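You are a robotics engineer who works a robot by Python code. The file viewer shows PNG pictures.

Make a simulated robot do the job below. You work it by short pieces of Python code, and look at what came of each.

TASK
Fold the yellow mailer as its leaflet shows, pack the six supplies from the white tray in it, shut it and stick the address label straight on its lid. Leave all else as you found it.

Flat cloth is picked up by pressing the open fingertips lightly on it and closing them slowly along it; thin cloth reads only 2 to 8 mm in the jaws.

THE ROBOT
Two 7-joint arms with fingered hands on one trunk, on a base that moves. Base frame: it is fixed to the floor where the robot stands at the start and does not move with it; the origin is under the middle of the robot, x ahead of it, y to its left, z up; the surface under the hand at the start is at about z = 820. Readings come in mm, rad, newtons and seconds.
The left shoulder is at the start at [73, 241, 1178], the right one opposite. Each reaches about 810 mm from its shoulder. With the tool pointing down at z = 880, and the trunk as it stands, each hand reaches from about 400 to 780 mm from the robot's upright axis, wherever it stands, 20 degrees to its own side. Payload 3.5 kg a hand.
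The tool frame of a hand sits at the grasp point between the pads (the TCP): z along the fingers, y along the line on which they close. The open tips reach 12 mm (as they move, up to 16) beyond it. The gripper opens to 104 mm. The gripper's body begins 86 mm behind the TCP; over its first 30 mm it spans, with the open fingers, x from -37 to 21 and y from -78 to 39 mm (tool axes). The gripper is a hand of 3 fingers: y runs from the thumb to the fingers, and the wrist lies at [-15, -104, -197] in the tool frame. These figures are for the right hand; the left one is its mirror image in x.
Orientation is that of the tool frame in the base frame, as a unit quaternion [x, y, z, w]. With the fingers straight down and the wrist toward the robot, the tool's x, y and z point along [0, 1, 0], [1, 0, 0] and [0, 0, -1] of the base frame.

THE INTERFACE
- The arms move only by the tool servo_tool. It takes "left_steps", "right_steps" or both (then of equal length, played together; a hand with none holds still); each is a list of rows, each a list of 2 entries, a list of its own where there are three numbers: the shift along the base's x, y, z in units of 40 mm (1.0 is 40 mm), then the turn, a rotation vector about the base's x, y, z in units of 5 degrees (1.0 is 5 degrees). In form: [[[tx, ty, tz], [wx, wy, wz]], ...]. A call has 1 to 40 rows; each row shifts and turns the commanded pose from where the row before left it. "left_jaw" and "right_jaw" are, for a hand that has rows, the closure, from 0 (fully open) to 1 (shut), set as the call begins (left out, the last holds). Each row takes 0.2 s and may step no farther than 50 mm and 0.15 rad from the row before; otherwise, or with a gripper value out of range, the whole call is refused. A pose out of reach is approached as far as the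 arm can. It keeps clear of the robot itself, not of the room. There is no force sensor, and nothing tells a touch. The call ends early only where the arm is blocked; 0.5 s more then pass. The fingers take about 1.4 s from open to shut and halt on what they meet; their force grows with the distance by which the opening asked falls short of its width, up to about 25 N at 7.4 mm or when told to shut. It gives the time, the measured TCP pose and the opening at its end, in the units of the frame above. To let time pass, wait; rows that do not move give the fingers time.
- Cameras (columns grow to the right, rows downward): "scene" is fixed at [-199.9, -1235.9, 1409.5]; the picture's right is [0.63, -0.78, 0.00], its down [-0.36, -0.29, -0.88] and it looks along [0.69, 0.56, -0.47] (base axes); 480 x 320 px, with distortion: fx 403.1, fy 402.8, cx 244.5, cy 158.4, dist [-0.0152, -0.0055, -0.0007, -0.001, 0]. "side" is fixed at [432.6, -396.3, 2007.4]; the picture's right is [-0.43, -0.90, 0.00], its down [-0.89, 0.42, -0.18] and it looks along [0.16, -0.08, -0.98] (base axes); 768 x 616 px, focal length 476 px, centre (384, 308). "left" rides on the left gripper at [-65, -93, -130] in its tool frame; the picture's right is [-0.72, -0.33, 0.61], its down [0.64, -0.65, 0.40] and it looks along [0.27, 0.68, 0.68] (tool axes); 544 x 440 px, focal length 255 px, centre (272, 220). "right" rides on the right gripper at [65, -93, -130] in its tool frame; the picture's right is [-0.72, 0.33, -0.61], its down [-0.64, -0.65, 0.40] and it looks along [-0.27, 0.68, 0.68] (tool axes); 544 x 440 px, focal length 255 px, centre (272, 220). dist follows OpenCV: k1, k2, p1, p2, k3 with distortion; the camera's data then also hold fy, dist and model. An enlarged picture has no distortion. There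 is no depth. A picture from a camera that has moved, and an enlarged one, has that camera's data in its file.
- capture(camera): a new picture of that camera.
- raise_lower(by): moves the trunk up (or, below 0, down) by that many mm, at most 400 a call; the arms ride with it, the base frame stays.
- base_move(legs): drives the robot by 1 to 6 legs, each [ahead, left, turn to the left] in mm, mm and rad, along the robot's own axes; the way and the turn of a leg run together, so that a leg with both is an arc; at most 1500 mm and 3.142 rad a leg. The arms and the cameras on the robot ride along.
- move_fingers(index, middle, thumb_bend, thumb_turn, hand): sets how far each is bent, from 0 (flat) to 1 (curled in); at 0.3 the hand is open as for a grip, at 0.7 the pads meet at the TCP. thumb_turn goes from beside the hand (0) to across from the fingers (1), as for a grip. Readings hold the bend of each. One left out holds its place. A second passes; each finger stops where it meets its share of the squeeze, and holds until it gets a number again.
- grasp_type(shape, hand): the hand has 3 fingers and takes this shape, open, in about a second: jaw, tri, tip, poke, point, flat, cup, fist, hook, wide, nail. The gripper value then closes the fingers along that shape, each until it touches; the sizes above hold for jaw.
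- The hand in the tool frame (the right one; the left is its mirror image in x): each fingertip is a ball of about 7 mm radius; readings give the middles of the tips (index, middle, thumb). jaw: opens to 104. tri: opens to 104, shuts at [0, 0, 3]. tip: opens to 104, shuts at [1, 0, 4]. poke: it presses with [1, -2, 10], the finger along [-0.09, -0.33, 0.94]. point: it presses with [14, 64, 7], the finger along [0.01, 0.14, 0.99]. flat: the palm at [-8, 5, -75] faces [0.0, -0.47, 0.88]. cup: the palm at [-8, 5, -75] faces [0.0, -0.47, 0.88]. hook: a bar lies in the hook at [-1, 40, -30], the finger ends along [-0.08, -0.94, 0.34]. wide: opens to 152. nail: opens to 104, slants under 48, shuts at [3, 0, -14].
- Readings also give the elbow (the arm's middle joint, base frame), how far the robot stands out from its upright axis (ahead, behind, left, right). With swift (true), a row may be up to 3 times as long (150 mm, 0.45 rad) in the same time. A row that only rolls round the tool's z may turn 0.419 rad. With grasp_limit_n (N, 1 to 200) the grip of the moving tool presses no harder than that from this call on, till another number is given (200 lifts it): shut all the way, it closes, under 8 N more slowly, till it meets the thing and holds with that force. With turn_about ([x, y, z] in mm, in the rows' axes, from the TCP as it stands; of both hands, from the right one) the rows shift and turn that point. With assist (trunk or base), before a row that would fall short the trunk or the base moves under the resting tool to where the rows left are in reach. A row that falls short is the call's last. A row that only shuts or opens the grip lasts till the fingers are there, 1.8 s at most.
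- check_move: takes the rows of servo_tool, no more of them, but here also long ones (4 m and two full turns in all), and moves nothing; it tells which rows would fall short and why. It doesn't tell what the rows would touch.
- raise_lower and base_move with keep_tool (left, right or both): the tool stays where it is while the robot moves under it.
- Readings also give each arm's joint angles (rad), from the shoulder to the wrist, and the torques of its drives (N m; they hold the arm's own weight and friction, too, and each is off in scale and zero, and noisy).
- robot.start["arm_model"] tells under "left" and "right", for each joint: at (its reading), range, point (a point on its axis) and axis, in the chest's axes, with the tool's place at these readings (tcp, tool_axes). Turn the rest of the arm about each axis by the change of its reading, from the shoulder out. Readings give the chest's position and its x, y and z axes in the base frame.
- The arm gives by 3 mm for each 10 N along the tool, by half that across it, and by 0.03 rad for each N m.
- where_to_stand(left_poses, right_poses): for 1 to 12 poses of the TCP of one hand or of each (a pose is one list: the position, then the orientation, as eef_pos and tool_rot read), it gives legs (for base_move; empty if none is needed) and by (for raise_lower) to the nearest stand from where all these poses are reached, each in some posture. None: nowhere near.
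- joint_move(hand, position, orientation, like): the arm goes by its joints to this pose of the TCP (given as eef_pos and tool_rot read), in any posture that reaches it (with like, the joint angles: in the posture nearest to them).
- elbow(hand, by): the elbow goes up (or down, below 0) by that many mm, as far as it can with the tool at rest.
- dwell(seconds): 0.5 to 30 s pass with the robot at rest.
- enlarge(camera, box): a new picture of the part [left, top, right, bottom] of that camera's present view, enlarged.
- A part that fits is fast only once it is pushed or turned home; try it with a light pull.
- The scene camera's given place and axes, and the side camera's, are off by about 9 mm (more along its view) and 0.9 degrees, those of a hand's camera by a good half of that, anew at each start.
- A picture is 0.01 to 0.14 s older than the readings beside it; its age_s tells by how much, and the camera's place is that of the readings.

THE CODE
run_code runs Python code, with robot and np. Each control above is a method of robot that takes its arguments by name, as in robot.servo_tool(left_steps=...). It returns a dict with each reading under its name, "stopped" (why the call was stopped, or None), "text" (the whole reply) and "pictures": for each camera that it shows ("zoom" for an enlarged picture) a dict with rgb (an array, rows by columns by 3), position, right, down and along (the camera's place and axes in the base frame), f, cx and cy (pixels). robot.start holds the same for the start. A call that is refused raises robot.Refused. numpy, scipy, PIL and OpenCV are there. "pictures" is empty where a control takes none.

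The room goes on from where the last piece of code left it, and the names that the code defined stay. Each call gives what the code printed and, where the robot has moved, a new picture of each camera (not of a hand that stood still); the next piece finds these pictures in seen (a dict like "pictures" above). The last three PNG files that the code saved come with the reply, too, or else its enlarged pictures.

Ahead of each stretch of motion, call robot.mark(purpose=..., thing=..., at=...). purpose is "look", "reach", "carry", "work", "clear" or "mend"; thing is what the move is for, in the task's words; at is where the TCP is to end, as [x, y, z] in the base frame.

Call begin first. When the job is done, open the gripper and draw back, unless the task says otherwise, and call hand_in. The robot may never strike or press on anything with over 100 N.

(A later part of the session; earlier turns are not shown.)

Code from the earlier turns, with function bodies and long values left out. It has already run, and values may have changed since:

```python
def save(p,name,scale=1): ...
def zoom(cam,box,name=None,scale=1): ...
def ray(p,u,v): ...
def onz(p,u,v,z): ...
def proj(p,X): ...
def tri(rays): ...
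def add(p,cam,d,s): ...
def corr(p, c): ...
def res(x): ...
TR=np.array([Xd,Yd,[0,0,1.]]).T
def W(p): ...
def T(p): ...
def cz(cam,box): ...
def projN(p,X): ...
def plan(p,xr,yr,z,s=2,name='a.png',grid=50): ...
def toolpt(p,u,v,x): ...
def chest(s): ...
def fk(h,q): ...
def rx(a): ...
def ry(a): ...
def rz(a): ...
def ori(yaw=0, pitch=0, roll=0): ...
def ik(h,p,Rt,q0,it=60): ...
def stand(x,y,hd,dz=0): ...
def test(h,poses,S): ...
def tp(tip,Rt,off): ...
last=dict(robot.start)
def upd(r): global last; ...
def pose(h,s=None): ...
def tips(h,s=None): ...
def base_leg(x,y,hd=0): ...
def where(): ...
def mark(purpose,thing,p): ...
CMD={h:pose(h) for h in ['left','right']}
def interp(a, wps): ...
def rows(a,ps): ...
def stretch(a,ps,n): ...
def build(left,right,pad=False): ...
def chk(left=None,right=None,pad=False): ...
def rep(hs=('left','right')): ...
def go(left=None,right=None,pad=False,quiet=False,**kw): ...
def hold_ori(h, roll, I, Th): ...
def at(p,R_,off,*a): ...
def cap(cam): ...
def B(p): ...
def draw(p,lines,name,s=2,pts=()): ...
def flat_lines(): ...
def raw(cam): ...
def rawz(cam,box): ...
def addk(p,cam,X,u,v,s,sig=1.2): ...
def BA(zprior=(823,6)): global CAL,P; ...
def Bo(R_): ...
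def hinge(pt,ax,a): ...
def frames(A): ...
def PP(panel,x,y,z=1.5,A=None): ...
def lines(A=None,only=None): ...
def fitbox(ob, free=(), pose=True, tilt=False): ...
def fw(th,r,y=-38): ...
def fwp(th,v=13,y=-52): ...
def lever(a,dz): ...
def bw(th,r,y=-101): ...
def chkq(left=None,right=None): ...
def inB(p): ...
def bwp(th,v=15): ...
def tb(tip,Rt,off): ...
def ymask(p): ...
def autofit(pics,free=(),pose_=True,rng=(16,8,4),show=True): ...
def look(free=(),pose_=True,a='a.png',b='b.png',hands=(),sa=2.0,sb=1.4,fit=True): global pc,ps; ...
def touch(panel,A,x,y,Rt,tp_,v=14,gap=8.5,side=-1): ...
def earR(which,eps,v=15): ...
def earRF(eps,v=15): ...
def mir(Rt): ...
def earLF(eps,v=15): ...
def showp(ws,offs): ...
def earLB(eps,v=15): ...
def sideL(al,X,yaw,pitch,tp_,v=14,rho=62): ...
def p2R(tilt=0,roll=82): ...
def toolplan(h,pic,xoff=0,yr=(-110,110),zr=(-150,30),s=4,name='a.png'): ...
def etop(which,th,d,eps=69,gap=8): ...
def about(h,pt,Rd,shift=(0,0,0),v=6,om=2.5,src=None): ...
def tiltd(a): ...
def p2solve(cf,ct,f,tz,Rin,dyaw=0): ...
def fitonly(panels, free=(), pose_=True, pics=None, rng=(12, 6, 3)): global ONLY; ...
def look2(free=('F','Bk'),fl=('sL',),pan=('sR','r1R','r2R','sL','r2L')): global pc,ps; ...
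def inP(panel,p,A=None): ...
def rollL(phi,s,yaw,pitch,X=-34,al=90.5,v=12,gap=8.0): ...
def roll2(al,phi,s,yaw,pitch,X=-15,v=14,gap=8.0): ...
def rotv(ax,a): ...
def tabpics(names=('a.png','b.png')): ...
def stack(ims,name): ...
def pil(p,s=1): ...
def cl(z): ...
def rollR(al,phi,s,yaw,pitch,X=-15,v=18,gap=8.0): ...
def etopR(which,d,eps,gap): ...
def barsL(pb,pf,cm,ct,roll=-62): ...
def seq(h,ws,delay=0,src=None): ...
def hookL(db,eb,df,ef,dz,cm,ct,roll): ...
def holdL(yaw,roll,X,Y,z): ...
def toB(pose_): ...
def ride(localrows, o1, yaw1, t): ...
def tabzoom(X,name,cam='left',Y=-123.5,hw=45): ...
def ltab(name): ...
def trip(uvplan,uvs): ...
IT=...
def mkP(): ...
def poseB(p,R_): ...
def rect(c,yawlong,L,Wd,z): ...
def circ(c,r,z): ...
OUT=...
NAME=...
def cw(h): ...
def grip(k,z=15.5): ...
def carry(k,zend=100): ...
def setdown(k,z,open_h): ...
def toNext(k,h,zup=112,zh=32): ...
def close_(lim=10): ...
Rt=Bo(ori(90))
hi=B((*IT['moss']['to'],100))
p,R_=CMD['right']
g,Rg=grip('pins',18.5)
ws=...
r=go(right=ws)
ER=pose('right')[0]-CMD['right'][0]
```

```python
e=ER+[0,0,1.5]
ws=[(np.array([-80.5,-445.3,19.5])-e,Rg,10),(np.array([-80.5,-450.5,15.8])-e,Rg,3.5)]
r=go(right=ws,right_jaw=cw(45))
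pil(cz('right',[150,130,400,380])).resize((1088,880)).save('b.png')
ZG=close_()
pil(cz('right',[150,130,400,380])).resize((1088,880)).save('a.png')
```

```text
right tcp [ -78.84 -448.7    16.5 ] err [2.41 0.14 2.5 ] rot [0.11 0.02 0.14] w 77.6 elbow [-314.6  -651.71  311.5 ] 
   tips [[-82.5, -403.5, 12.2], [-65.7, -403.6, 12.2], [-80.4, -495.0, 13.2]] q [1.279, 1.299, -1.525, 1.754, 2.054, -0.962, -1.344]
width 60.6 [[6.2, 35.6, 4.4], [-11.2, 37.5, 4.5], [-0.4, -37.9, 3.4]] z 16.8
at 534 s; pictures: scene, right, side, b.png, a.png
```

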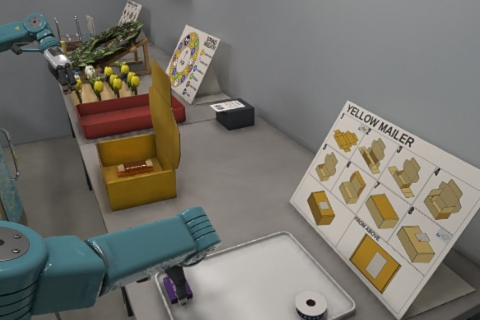

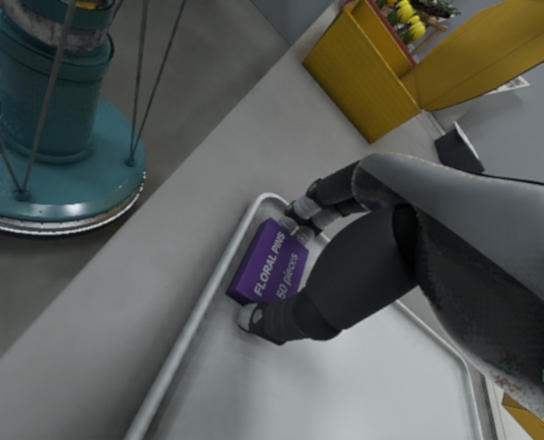

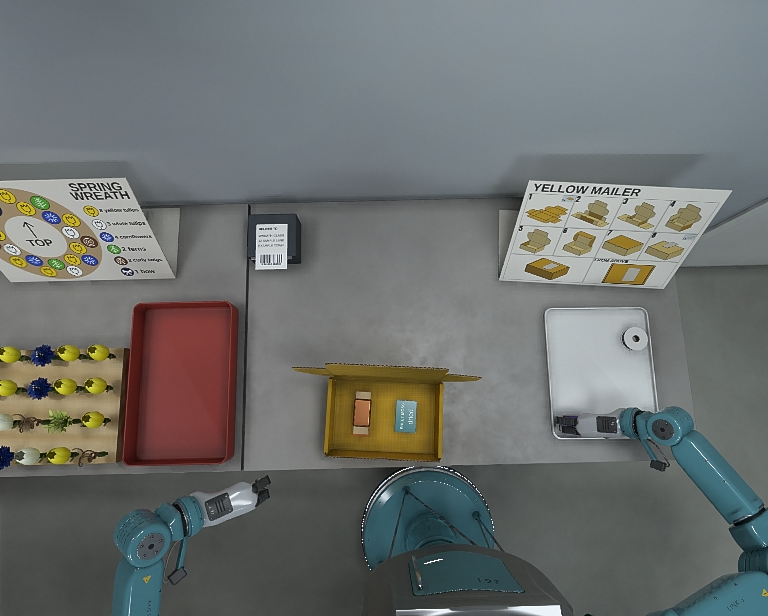

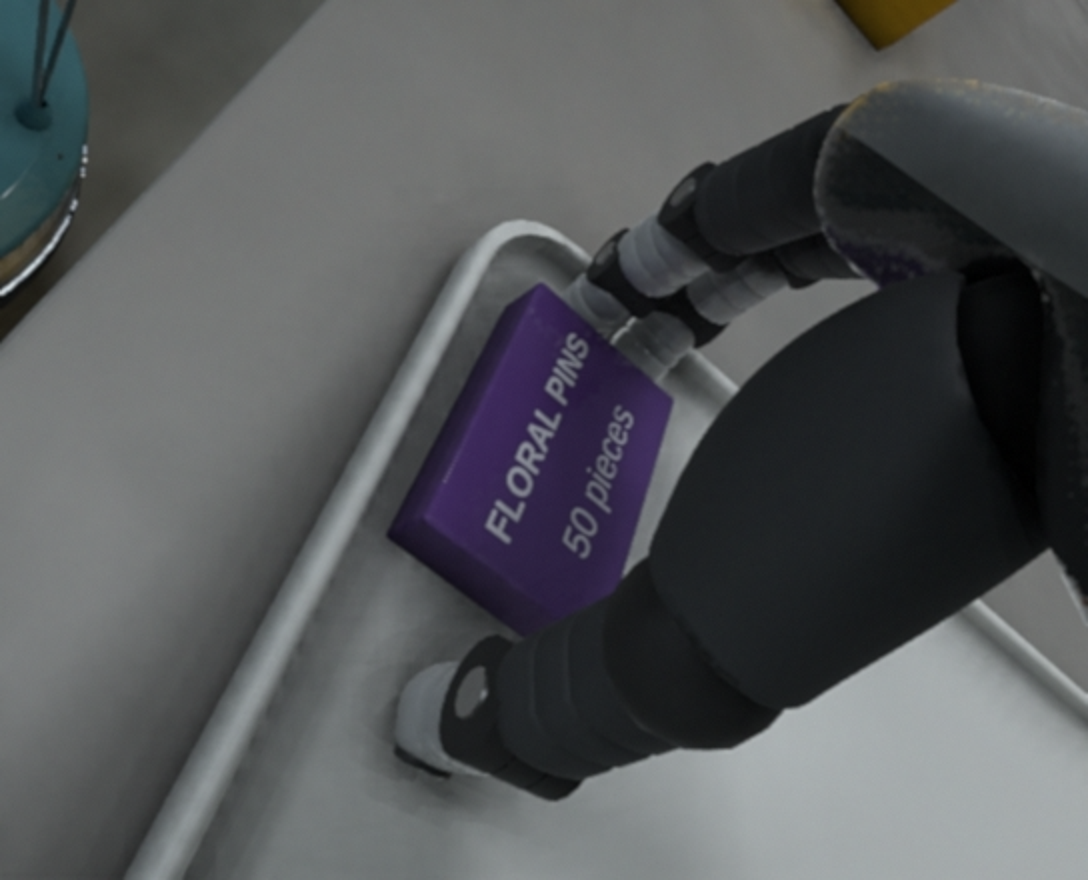

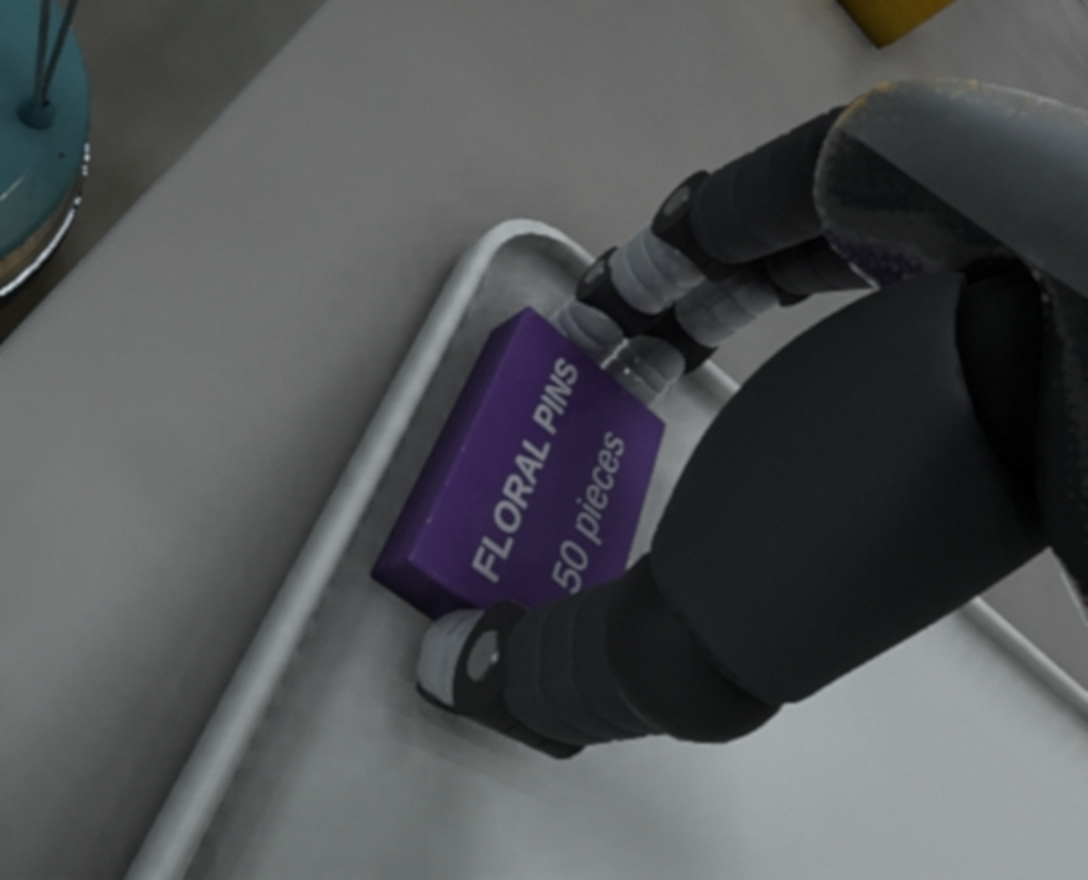

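```python
ps=cz('side',[290,355,500,520])
def sideB(u,v,z,s=1.2,pic=None):
    o,d=ray(pic or ps,u/s,v/s); o=T(o); d=TR.T@d; return inB(o+d*(z-o[2])/d[2]).round(1)
for n,uv,z in (('moss',(467,205),18),('moss',(557,209),18),('moss',(551,350),18),('moss',(461,345),18),('pad',(357,203),28),('pad',(351,324),28),('pad',(282,200),28),('glue',(347,366),16.5)): print(n,sideB(*uv,z))
mc=np.mean([sideB(*uv,18) for uv in ((467,205),(557,209),(551,350),(461,345))],0); print(mc)
IT['pins']['to']=(mc[0],mc[1]-1)
ws=carry('pins',95)
if chk(right=ws):
    mark('carry',NAME['pins'],B((*IT['pins']['to'],32)))
    r=go(right=ws)
pr=cap('right'); draw(pr,lines(only=('F','sR','Bk','sL','r2L','r2R')),'a.png',2,tips('right')); print(inB(pose('right')[0]),last['right_fingertips'])
```

```text
moss [ 40.5 -27.9  18. ]
moss [ 40.7 -77.4  18. ]
moss [-34.6 -76.9  18. ]
moss [-34.3 -27.9  18. ]
pad [38.8 32.3 28. ]
pad [-25.4  32.1  28. ]
pad [38.4 73.2 28. ]
glue [-48.5  33.4  16.5]
[  3.08 -52.53  18.  ]
19 rows: every row is in reach
right tcp [-47.83 -36.66  96.  ] err [ 3.19 -0.89  1.3 ] rot [ 0.07  0.09 -0.17] w 56.9 elbow [-119.77 -321.29  304.8 ] 
   tips [[-12.1, -33.1, 91.7], [-12.6, -50.4, 91.6], [-84.5, -33.6, 93.4]] q [1.546, -0.059, -1.63, 1.724, 0.771, -1.731, 1.826]
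[  5.46 -52.56  96.  ] [[6.3, 35.4, 4.2], [-11.0, 36.2, 4.3], [0.3, -36.8, 2.7]]
at 541 s; pictures: scene, right, side, a.png
```

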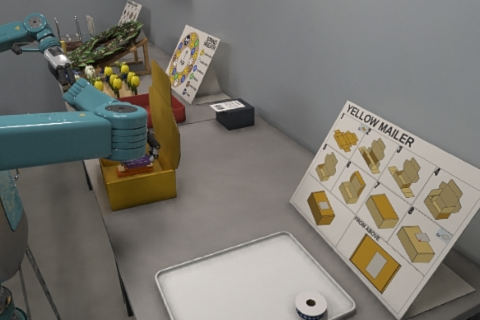

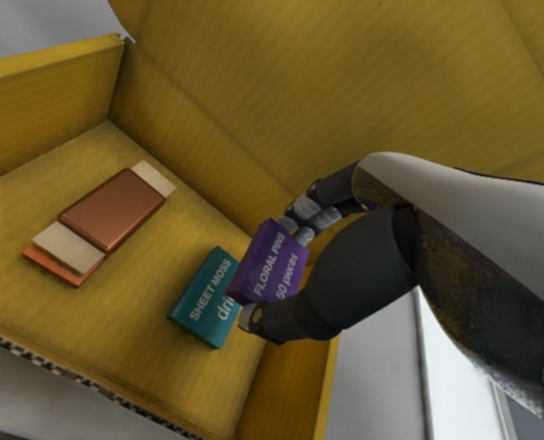

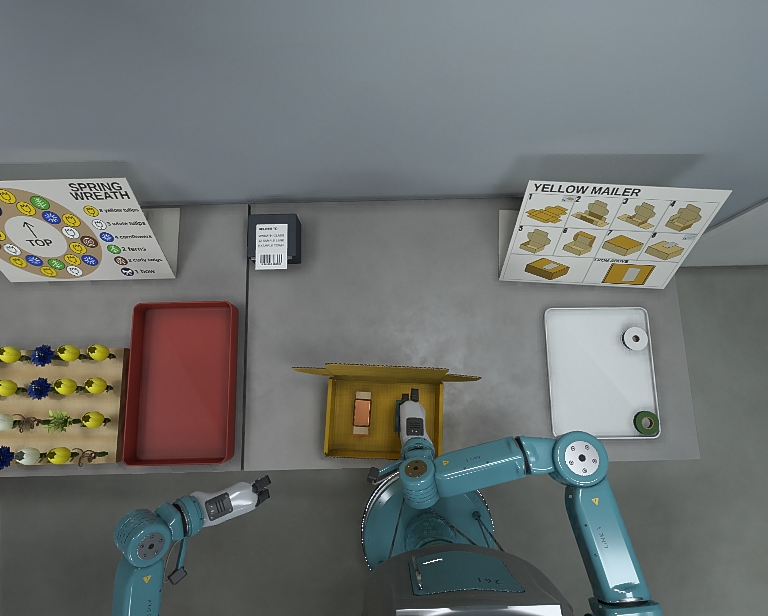

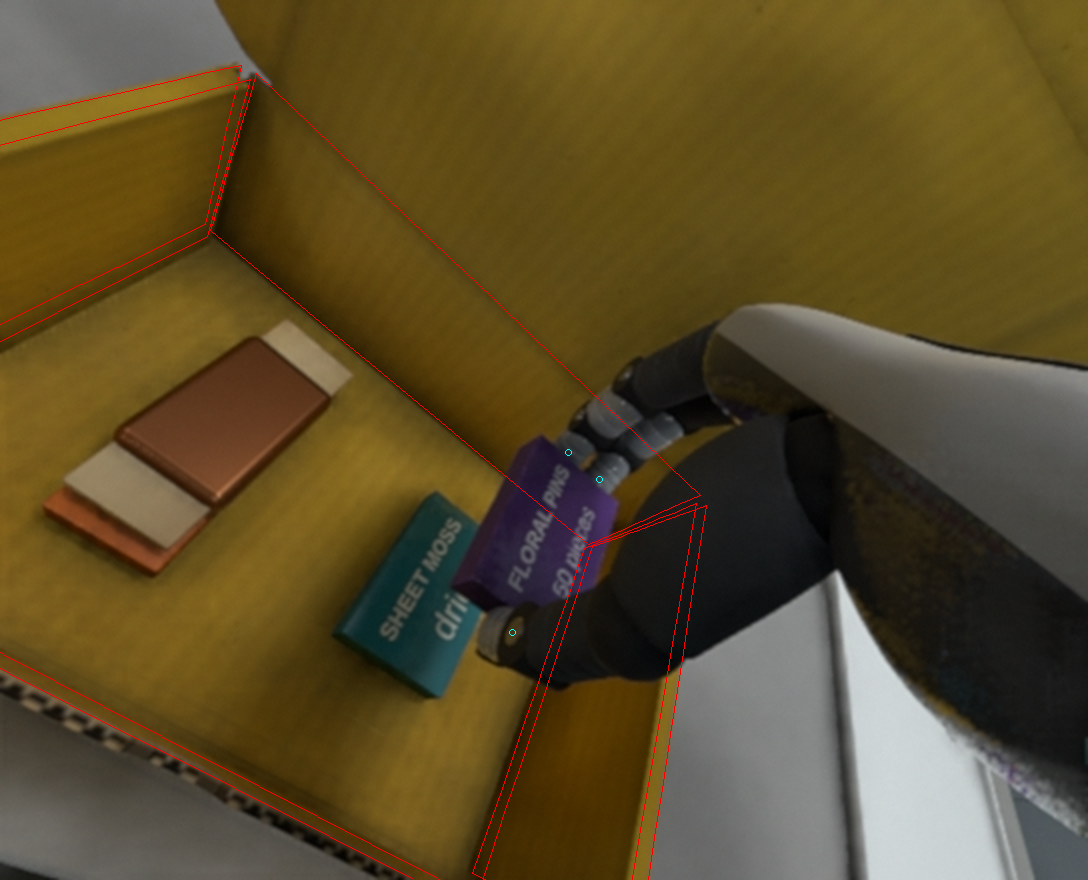

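```python
IT['pins']['to']=(3,2); IT['spool']['to']=(9,-57); IT['spool']['ty']=5; IT['tape']['to']=(8,-1); IT['tape']['ty']=0
Rt=Bo(ori(0)); e=pose('right')[0]-CMD['right'][0]; t=B((3,2,16.3))-e*[1,0,1]
ws=[(t+[0,-4,48],Rt,26),(t+[0,0,12],Rt,20),(t,Rt,7)]
if chk(right=ws):
    mark('carry',NAME['pins'],t); go(right=ws); print(inB(pose('right')[0]))
    mark('clear',NAME['pins'],t+[0,0,100]); go(right=[CMD['right']],right_jaw=cw(44.5),quiet=True); print(last['right_width'],last['right_fingertips'])
pil(cap('right')).resize((1088,880)).save('a.png')
```

```text
7 rows: every row is in reach
right tcp [-48.11  17.63  14.5 ] err [ 1.36 -0.31 -0.5 ] rot [ 0.16  0.03 -0.07] w 56.9 elbow [-158.71 -266.62  231.2 ] 
   tips [[-12.3, 21.3, 10.3], [-13.1, 5.1, 10.5], [-84.2, 20.7, 11.9]] q [1.262, -0.237, -1.625, 1.391, 0.485, -1.644, 1.707]
[ 1.2   1.56 14.5 ]
76.4 [[6.7, 45.2, 4.2], [-10.6, 44.8, 3.8], [0.2, -45.6, 3.3]]
at 548 s; pictures: scene, right, side, a.png
```

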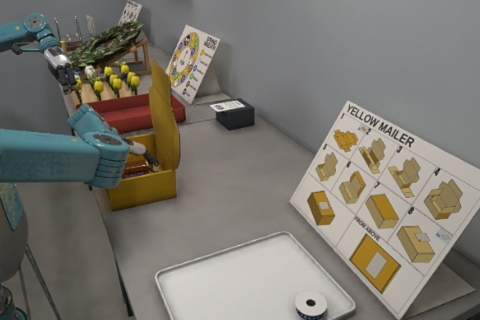

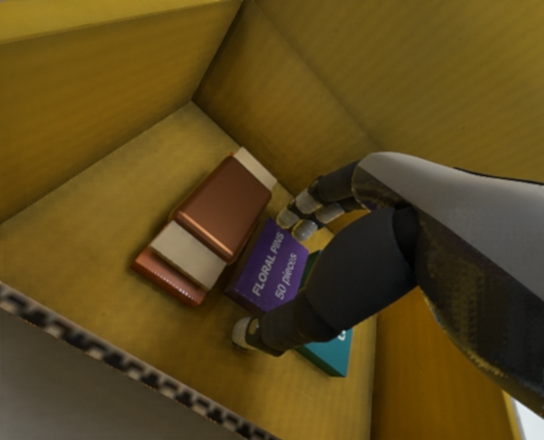

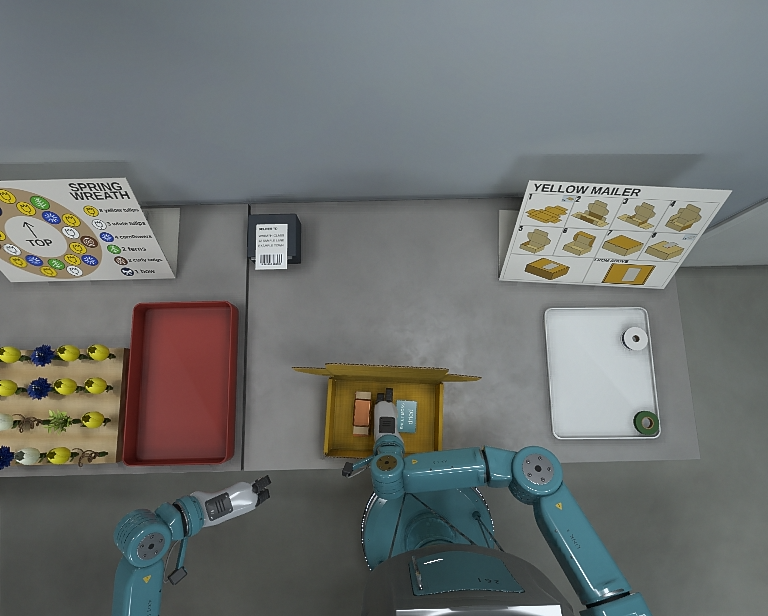

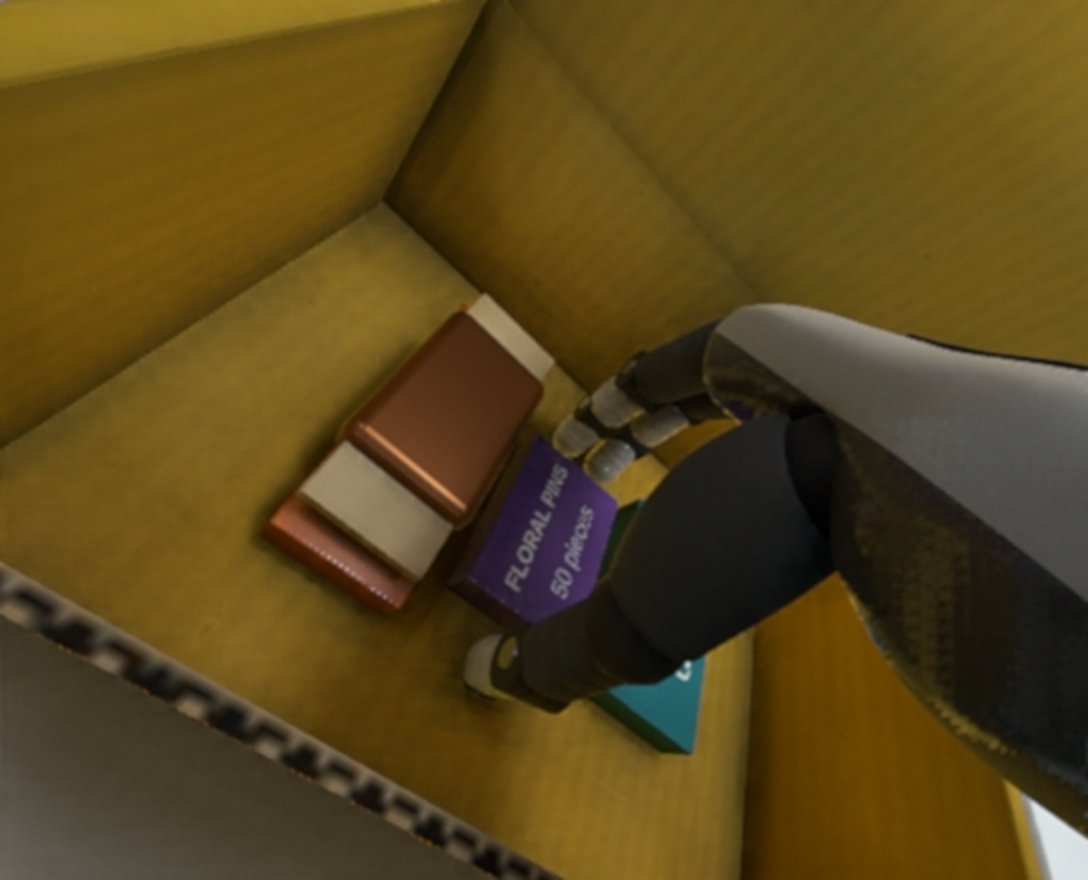

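```python
IT['spool']['yaw']=12
w1,w2=toNext('spool',42,zh=36)
if chk(right=w1+w2):
    g,Rg=grip('spool',16)
    mark('reach',NAME['spool'],g)
    r=go(right=w1+w2)
    ER=pose('right')[0]-CMD['right'][0]
draw(cz('right',[150,150,400,400]),OUT[3:4],'a.png',2,tips('right'))
ps=cz('side',[290,355,500,520]); draw(ps,lines(),'c.png',1.2)
```

```text
23 rows: every row is in reach
right tcp [ 121.12 -606.04   51.5 ] err [-1.38  0.66  0.  ] rot [ 0.2  -0.1   0.05] w 76.3 elbow [-248.56 -617.69  309.4 ] 
   tips [[163.9, -590.0, 47.4], [167.1, -607.0, 47.8], [76.5, -615.4, 48.1]] q [1.414, 1.07, -1.468, 1.084, 1.7, -0.724, -0.291]
at 557 s; pictures: scene, right, side, a.png, c.png
```

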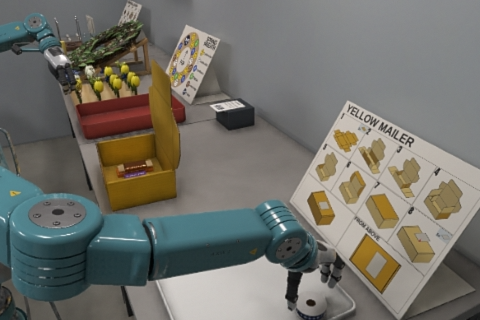

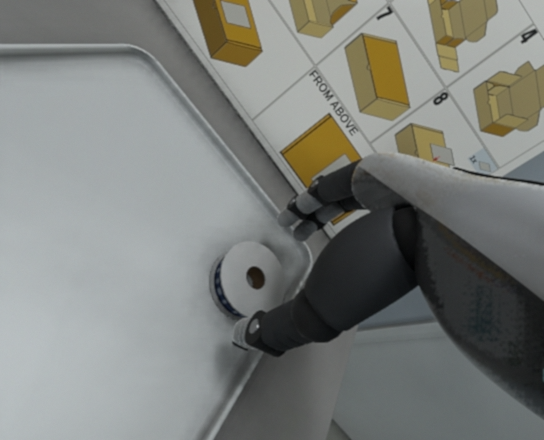

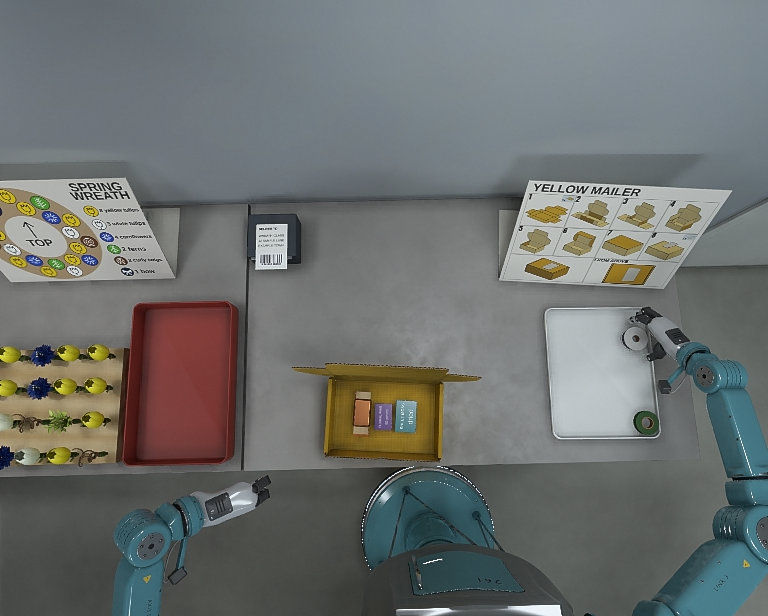

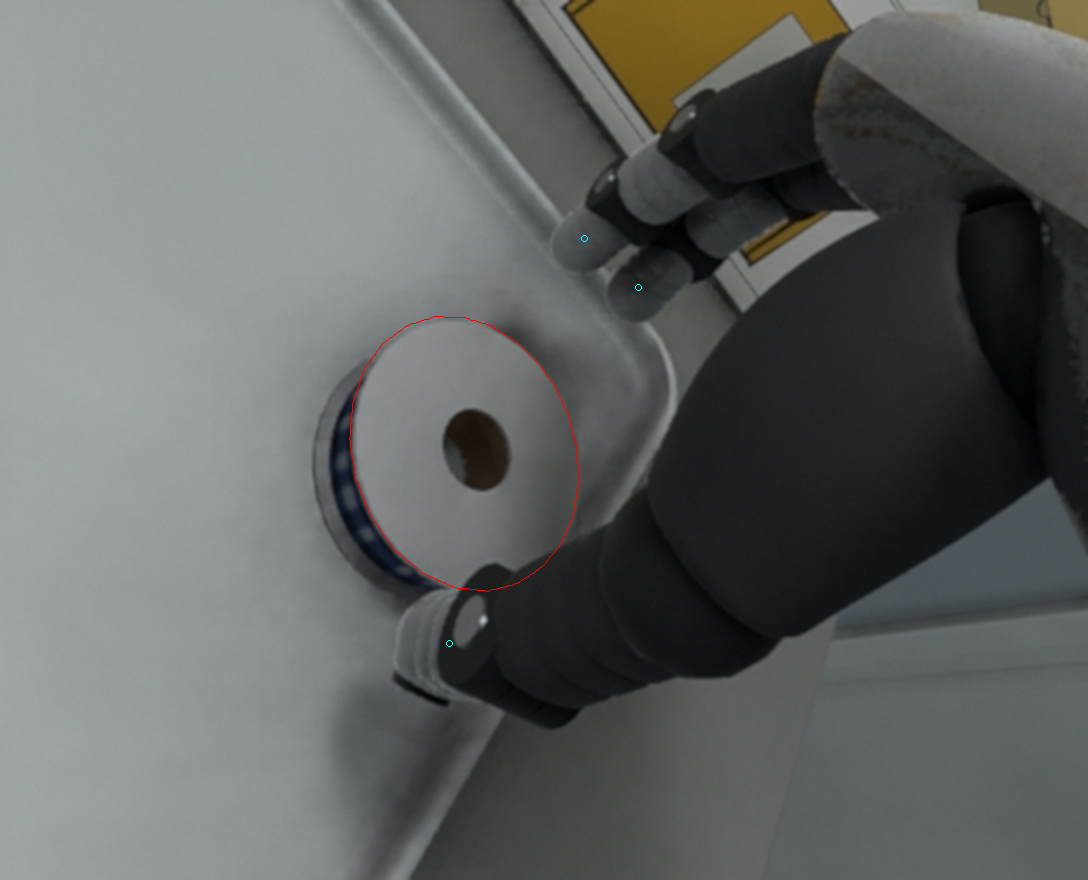

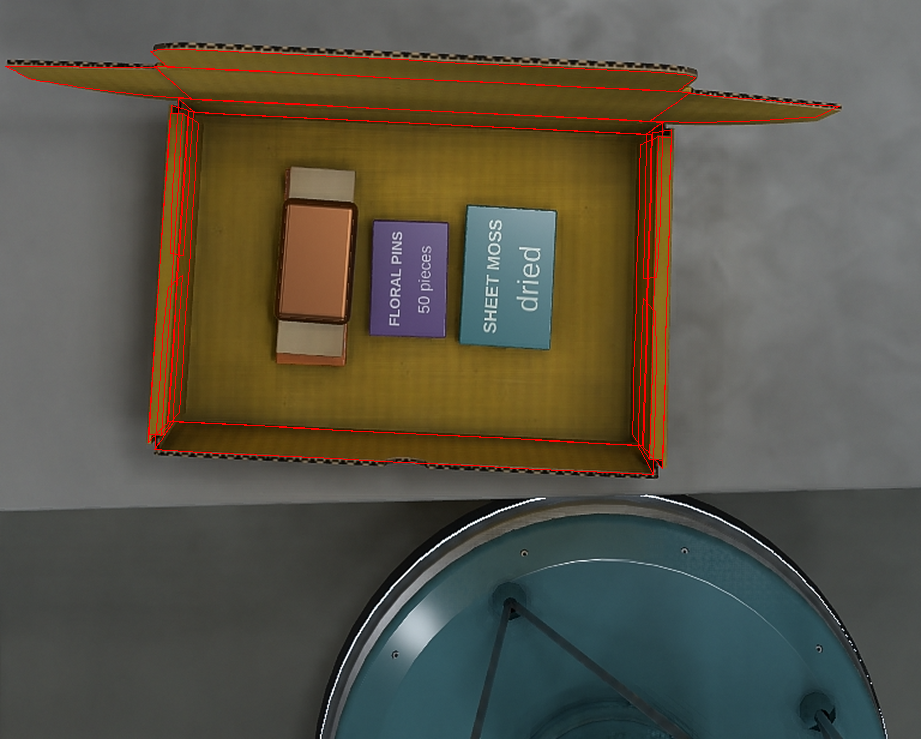

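```python
r=go(right=[(g+Rg@[1.2,0,0]-ER-[0,0,1],Rg,12)])
ZG=close_()
pil(cz('right',[150,150,400,400])).save('b.png')
ws=carry('spool',100)
if 44<last['right_width']<62 and chk(right=ws):
    mark('carry',NAME['spool'],B((*IT['spool']['to'],32)))
    r=go(right=ws)
pr=cap('right'); draw(pr,lines(only=('F','sR','Bk','sL','r2L','r2R')),'a.png',2,tips('right')); print(inB(pose('right')[0]),last['right_fingertips'])
```

```text
right tcp [ 123.33 -605.58   16.2 ] err [-0.31  0.6   1.2 ] rot [ 0.2  -0.1  -0.04] w 76.3 elbow [-239.03 -610.15  292.4 ] 
   tips [[166.2, -589.6, 12.1], [169.4, -606.7, 12.5], [78.7, -614.8, 12.8]] q [1.333, 1.016, -1.447, 1.0, 1.735, -0.665, -0.358]
width 50.7 [[5.6, 30.7, 4.3], [-11.4, 31.3, 3.8], [0.1, -35.6, 3.1]] z 16.2
22 rows: every row is in reach
right tcp [-43.65 -41.24 100.3 ] err [-0.41  0.76  0.3 ] rot [ 0.06  0.1  -0.08] w 49.1 elbow [-118.86 -336.04  300.7 ] 
   tips [[-13.3, -34.9, 96.3], [-13.6, -51.8, 95.5], [-79.3, -41.6, 97.3]] q [1.534, -0.007, -1.597, 1.763, 0.749, -1.691, 1.717]
[  9.96 -56.82 100.3 ] [[6.0, 30.4, 4.0], [-10.9, 29.9, 4.7], [0.1, -35.6, 3.1]]
at 569 s; pictures: scene, right, side, b.png, a.png
```

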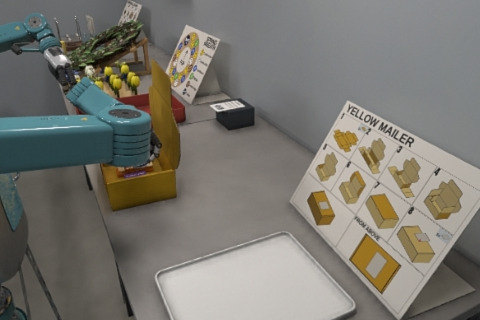

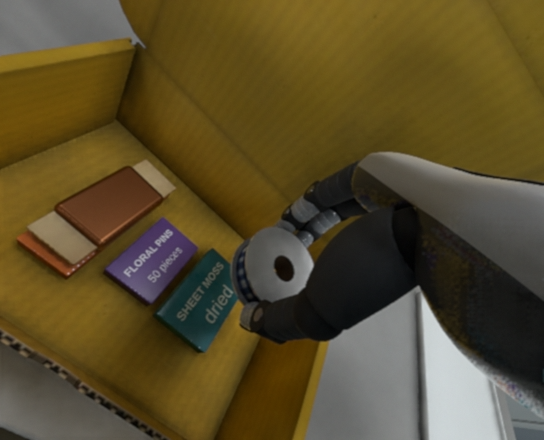

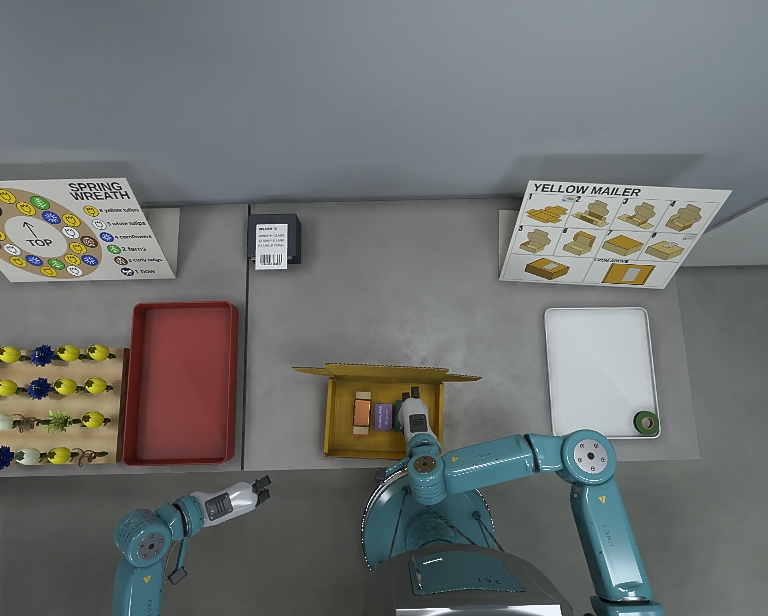

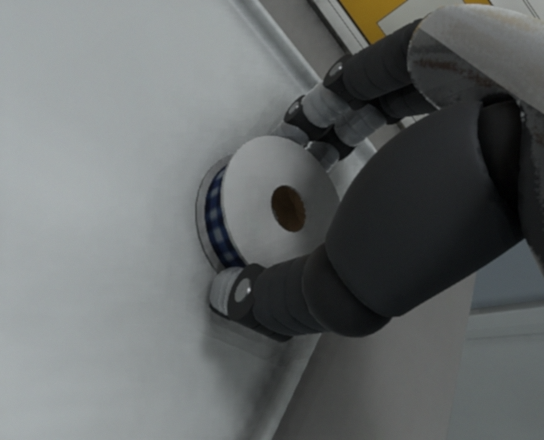

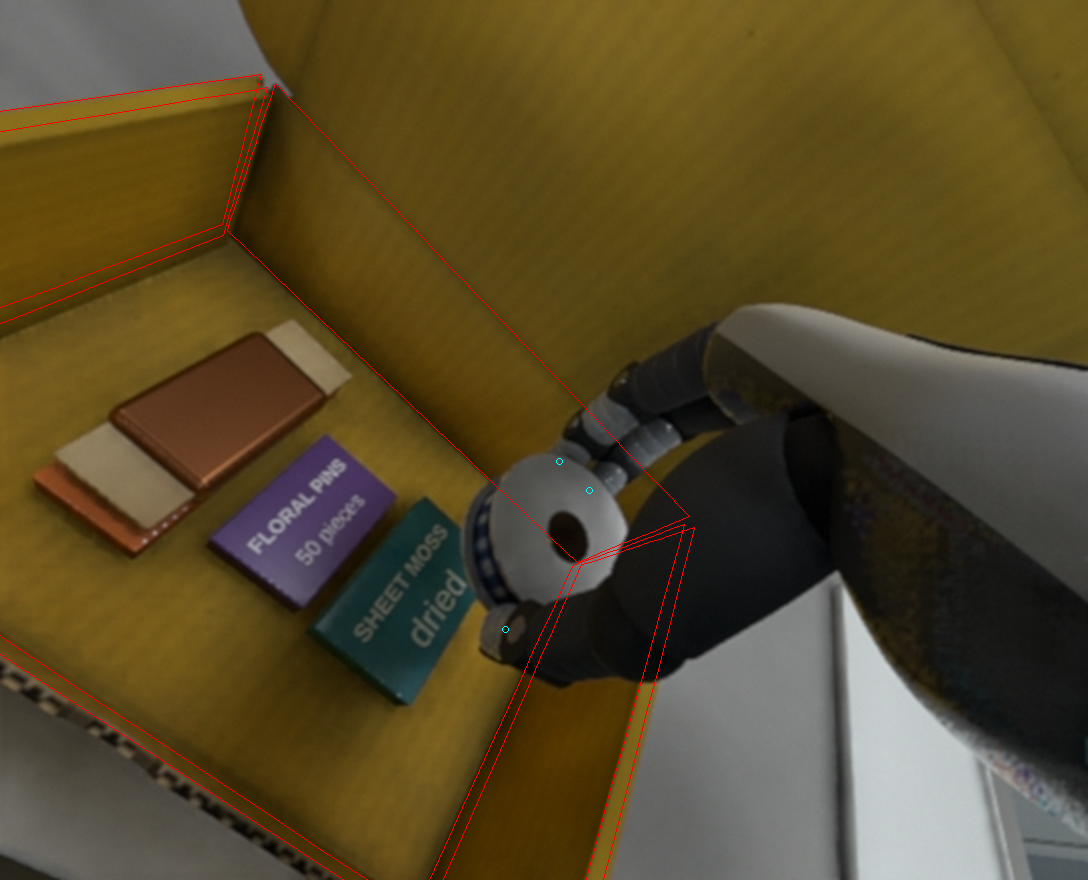

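```python
IT['spool']['to']=(7,-56)
setdown('spool',31,43)
pil(cap('right')).resize((1088,880)).save('a.png')
```

```text
5 rows: every row is in reach
right tcp [-44.58 -40.89  31.9 ] err [1.55 0.07 1.2 ] rot [ 0.22  0.13 -0.08] w 49.1 elbow [-124.69 -335.08  265.7 ] 
   tips [[-14.3, -34.5, 27.9], [-14.6, -51.4, 27.1], [-80.2, -41.2, 28.9]] q [1.421, -0.016, -1.719, 1.689, 0.623, -1.585, 1.763]
at [  9.  -56.5  31.9]
73.2 [[6.6, 43.5, 4.6], [-11.7, 43.0, 4.3], [-0.8, -45.1, 3.5]]
at 575 s; pictures: scene, right, side, a.png
```

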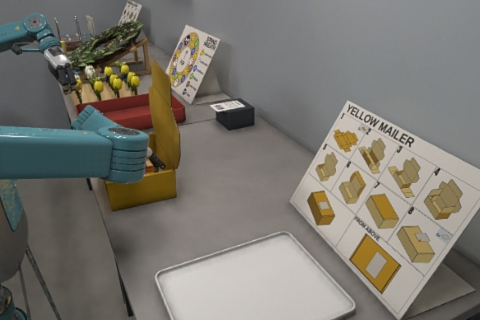

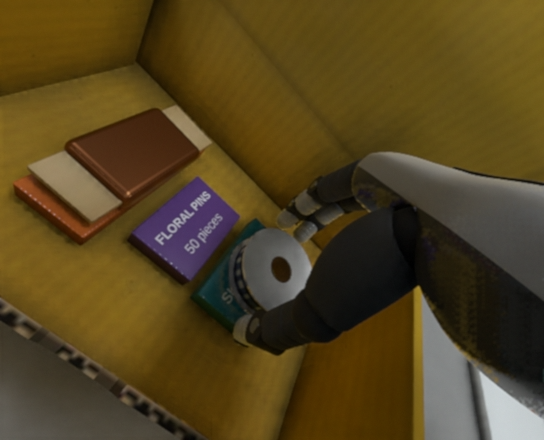

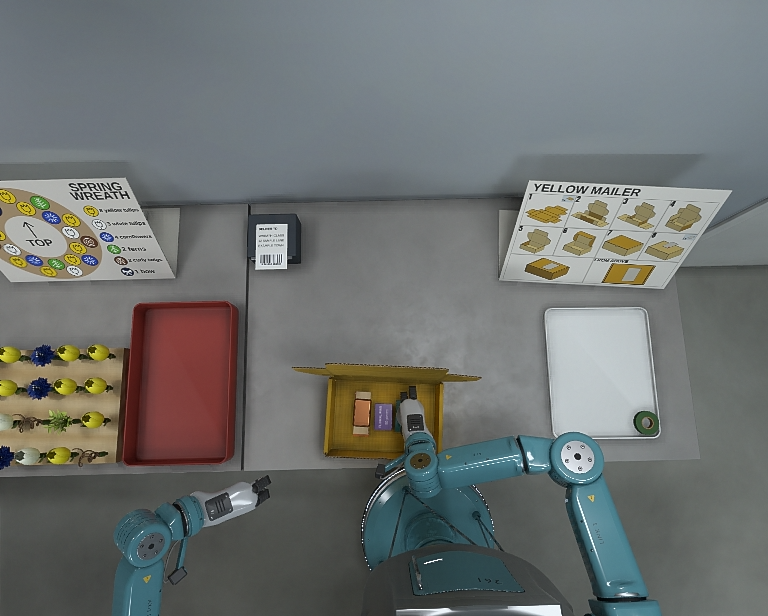

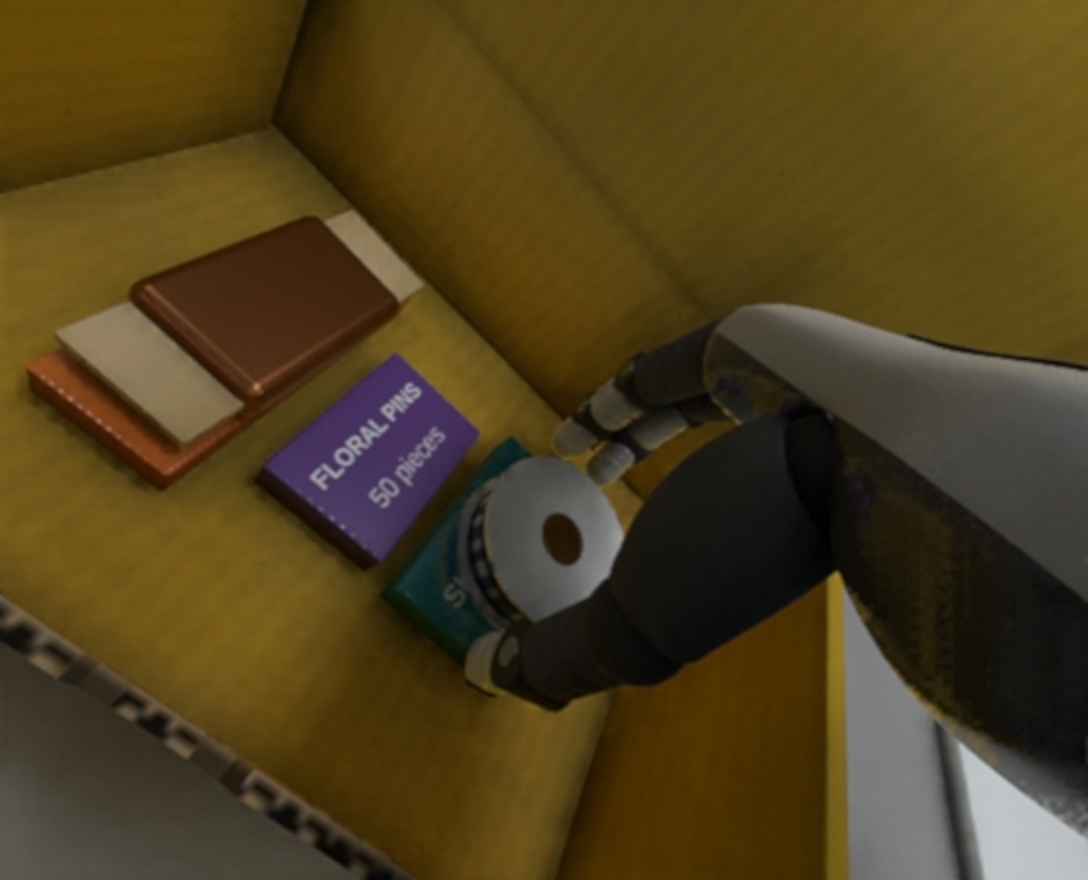

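```python
TC=np.array([-79.9,-614.2]); yw=20
IT['tape']['c']=tuple(TC+(rz(yw)@[20.5,1.0,0])[:2]); IT['tape']['yaw']=yw
p,R_=CMD['right']; g,Rg=grip('tape',15)
w1=[(np.array([p[0],p[1],112]),R_,28)]
w2=[(np.array([-70,-110,122.]),R_,40),(np.array([-75,-265,122.]),ori(8),45),(g+[-5,45,75],Rg,45),(g+[0,0,24],Rg,24)]
if chk(right=w1+w2+[(g,Rg)]):
    mark('reach',NAME['tape'],g)
    r=go(right=w1,quiet=True); r=go(right=w2,right_jaw=cw(19))
    ER=pose('right')[0]-CMD['right'][0]
print(last['right_fingertips'])
zt=cz('right',[150,170,370,390]); draw(zt,[circ(TC,28,15.5),circ(TC,12.5,15.5)],'a.png',2,tips('right'))
ps=cz('side',[290,355,500,520]); draw(ps,lines(),'c.png',1.2)
```

```text
20 rows: every row is in reach
right tcp [ -59.75 -605.76   39.8 ] err [1.23 0.48 0.8 ] rot [ 0.17 -0.19 -0.23] w 20.9 elbow [-407.89 -672.99  352.6 ] 
   tips [[-44.5, -594.0, 35.7], [-39.1, -610.2, 36.0], [-76.8, -611.5, 36.9]] q [1.358, 1.653, -1.628, 1.81, 1.705, -0.522, -0.318]
[[5.9, 18.3, 4.2], [-11.2, 17.9, 3.9], [0.4, -18.0, 2.8]]
at 584 s; pictures: scene, right, side, a.png, c.png
```

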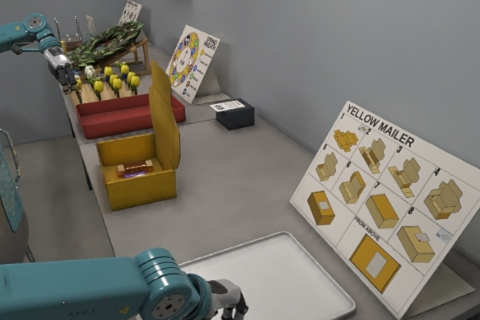

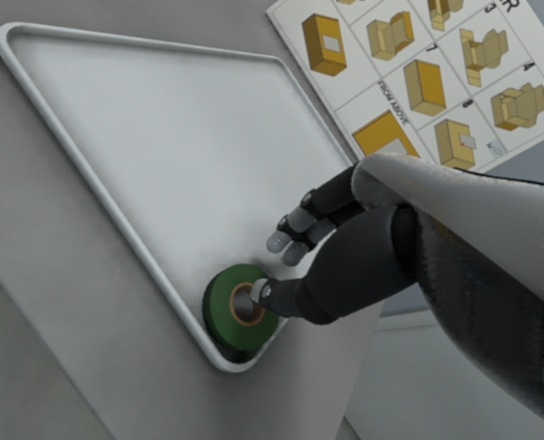

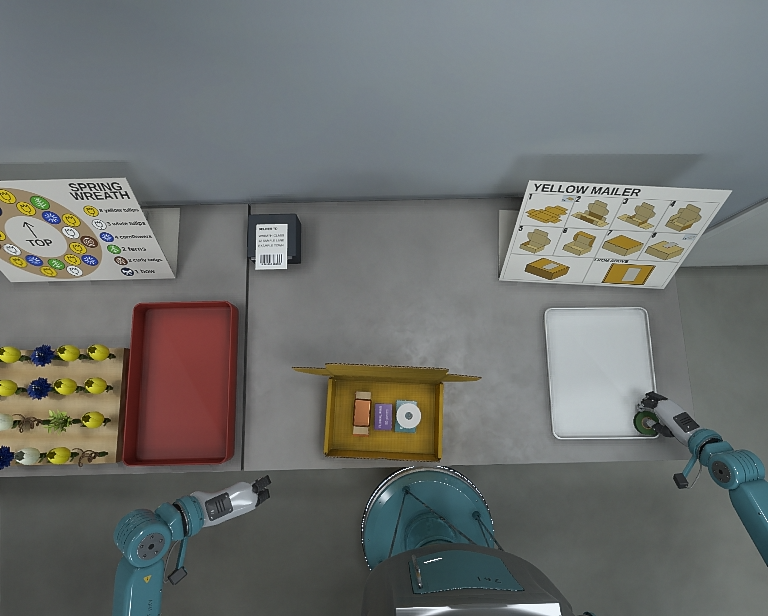

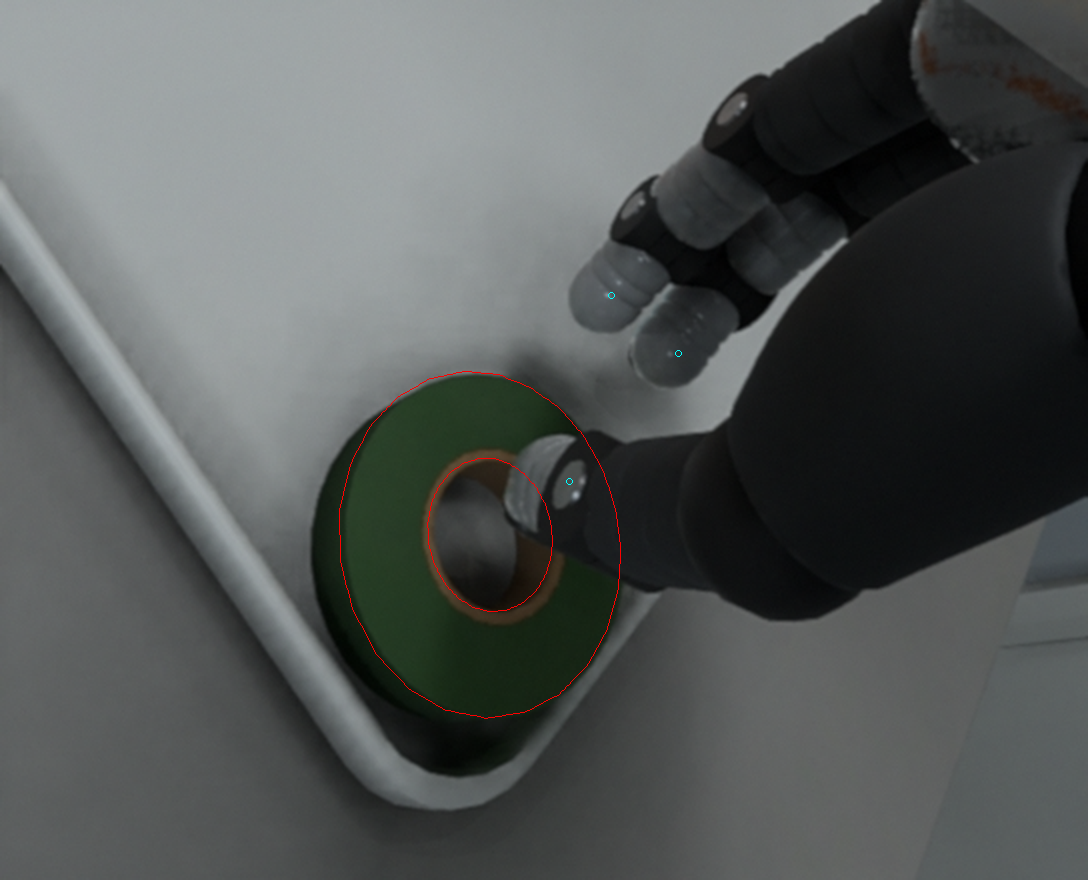

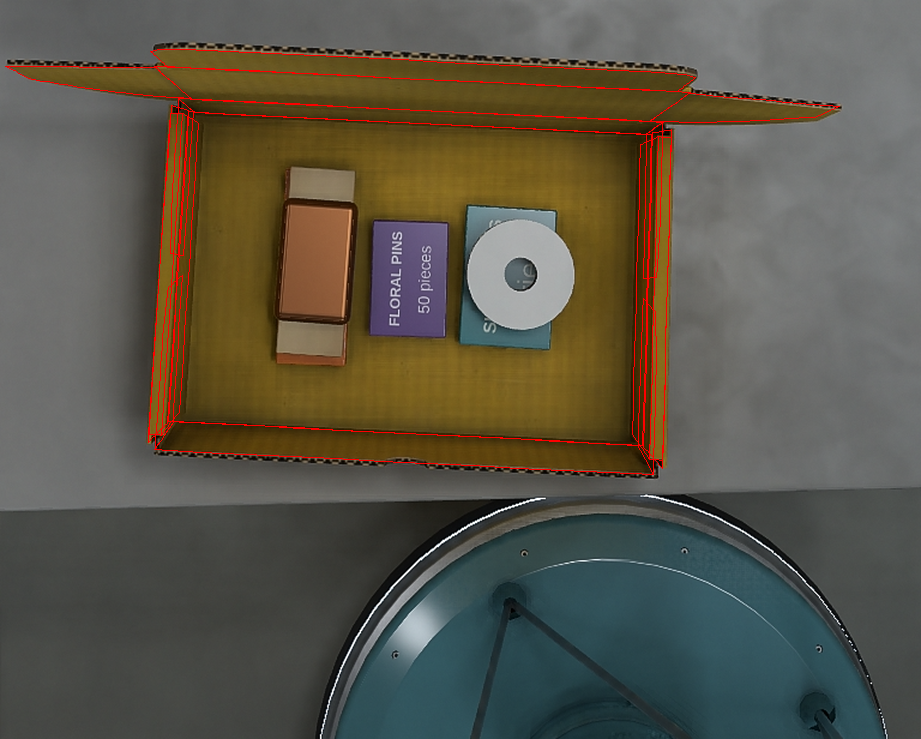

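```python
print(sideB(521,274,38),sideB(409,279,18))
r=go(right=[(g+[-0.5,-1.3,0]-ER-[0,0,0.7],Rg,9)])
pil(cz('right',[150,170,370,390])).save('c.png')
ZG=close_()
pil(cz('right',[150,170,370,390])).save('b.png')
IT['tape']['to']=(7,1.5)
ws=carry('tape',95)
if 9<last['right_width']<21 and chk(right=ws):
    mark('carry',NAME['tape'],B((*IT['tape']['to'],30)))
    r=go(right=ws)
pr=cap('right'); draw(pr,lines(only=('F','sR','Bk','sL','r2L','r2R')),'a.png',2,tips('right')); print(inB(pose('right')[0]),last['right_fingertips'])
```

```text
[  5.8 -58.   38. ] [-0.7  2.  18. ]
right tcp [ -61.54 -608.34   16.1 ] err [ 1.17 -0.31  2.6 ] rot [ 0.06 -0.15 -0.23] w 21.0 elbow [-399.71 -673.32  348.7 ] 
   tips [[-46.3, -596.6, 12.0], [-40.9, -612.8, 12.2], [-79.9, -614.2, 13.6]] q [1.316, 1.621, -1.663, 1.773, 1.724, -0.447, -0.353]
width 12.2 [[6.0, 13.4, 4.5], [-10.5, 10.5, 4.1], [0.5, -16.2, 2.7]] z 16.0
22 rows: every row is in reach
right tcp [-41.18  17.61  95.3 ] err [2.38 0.95 1.1 ] rot [-0.12  0.22 -0.07] w 6.1 elbow [-130.93 -269.43  301.8 ] 
   tips [[-30.8, 23.1, 91.2], [-34.4, 5.9, 91.2], [-56.0, 17.3, 91.9]] q [1.548, -0.239, -1.62, 1.477, 0.777, -1.689, 1.766]
[ 8.11  2.05 95.3 ] [[6.3, 10.0, 4.0], [-11.2, 7.6, 4.1], [-1.4, -14.7, 3.5]]
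at 595 s; pictures: scene, right, side, c.png, b.png, a.png
```

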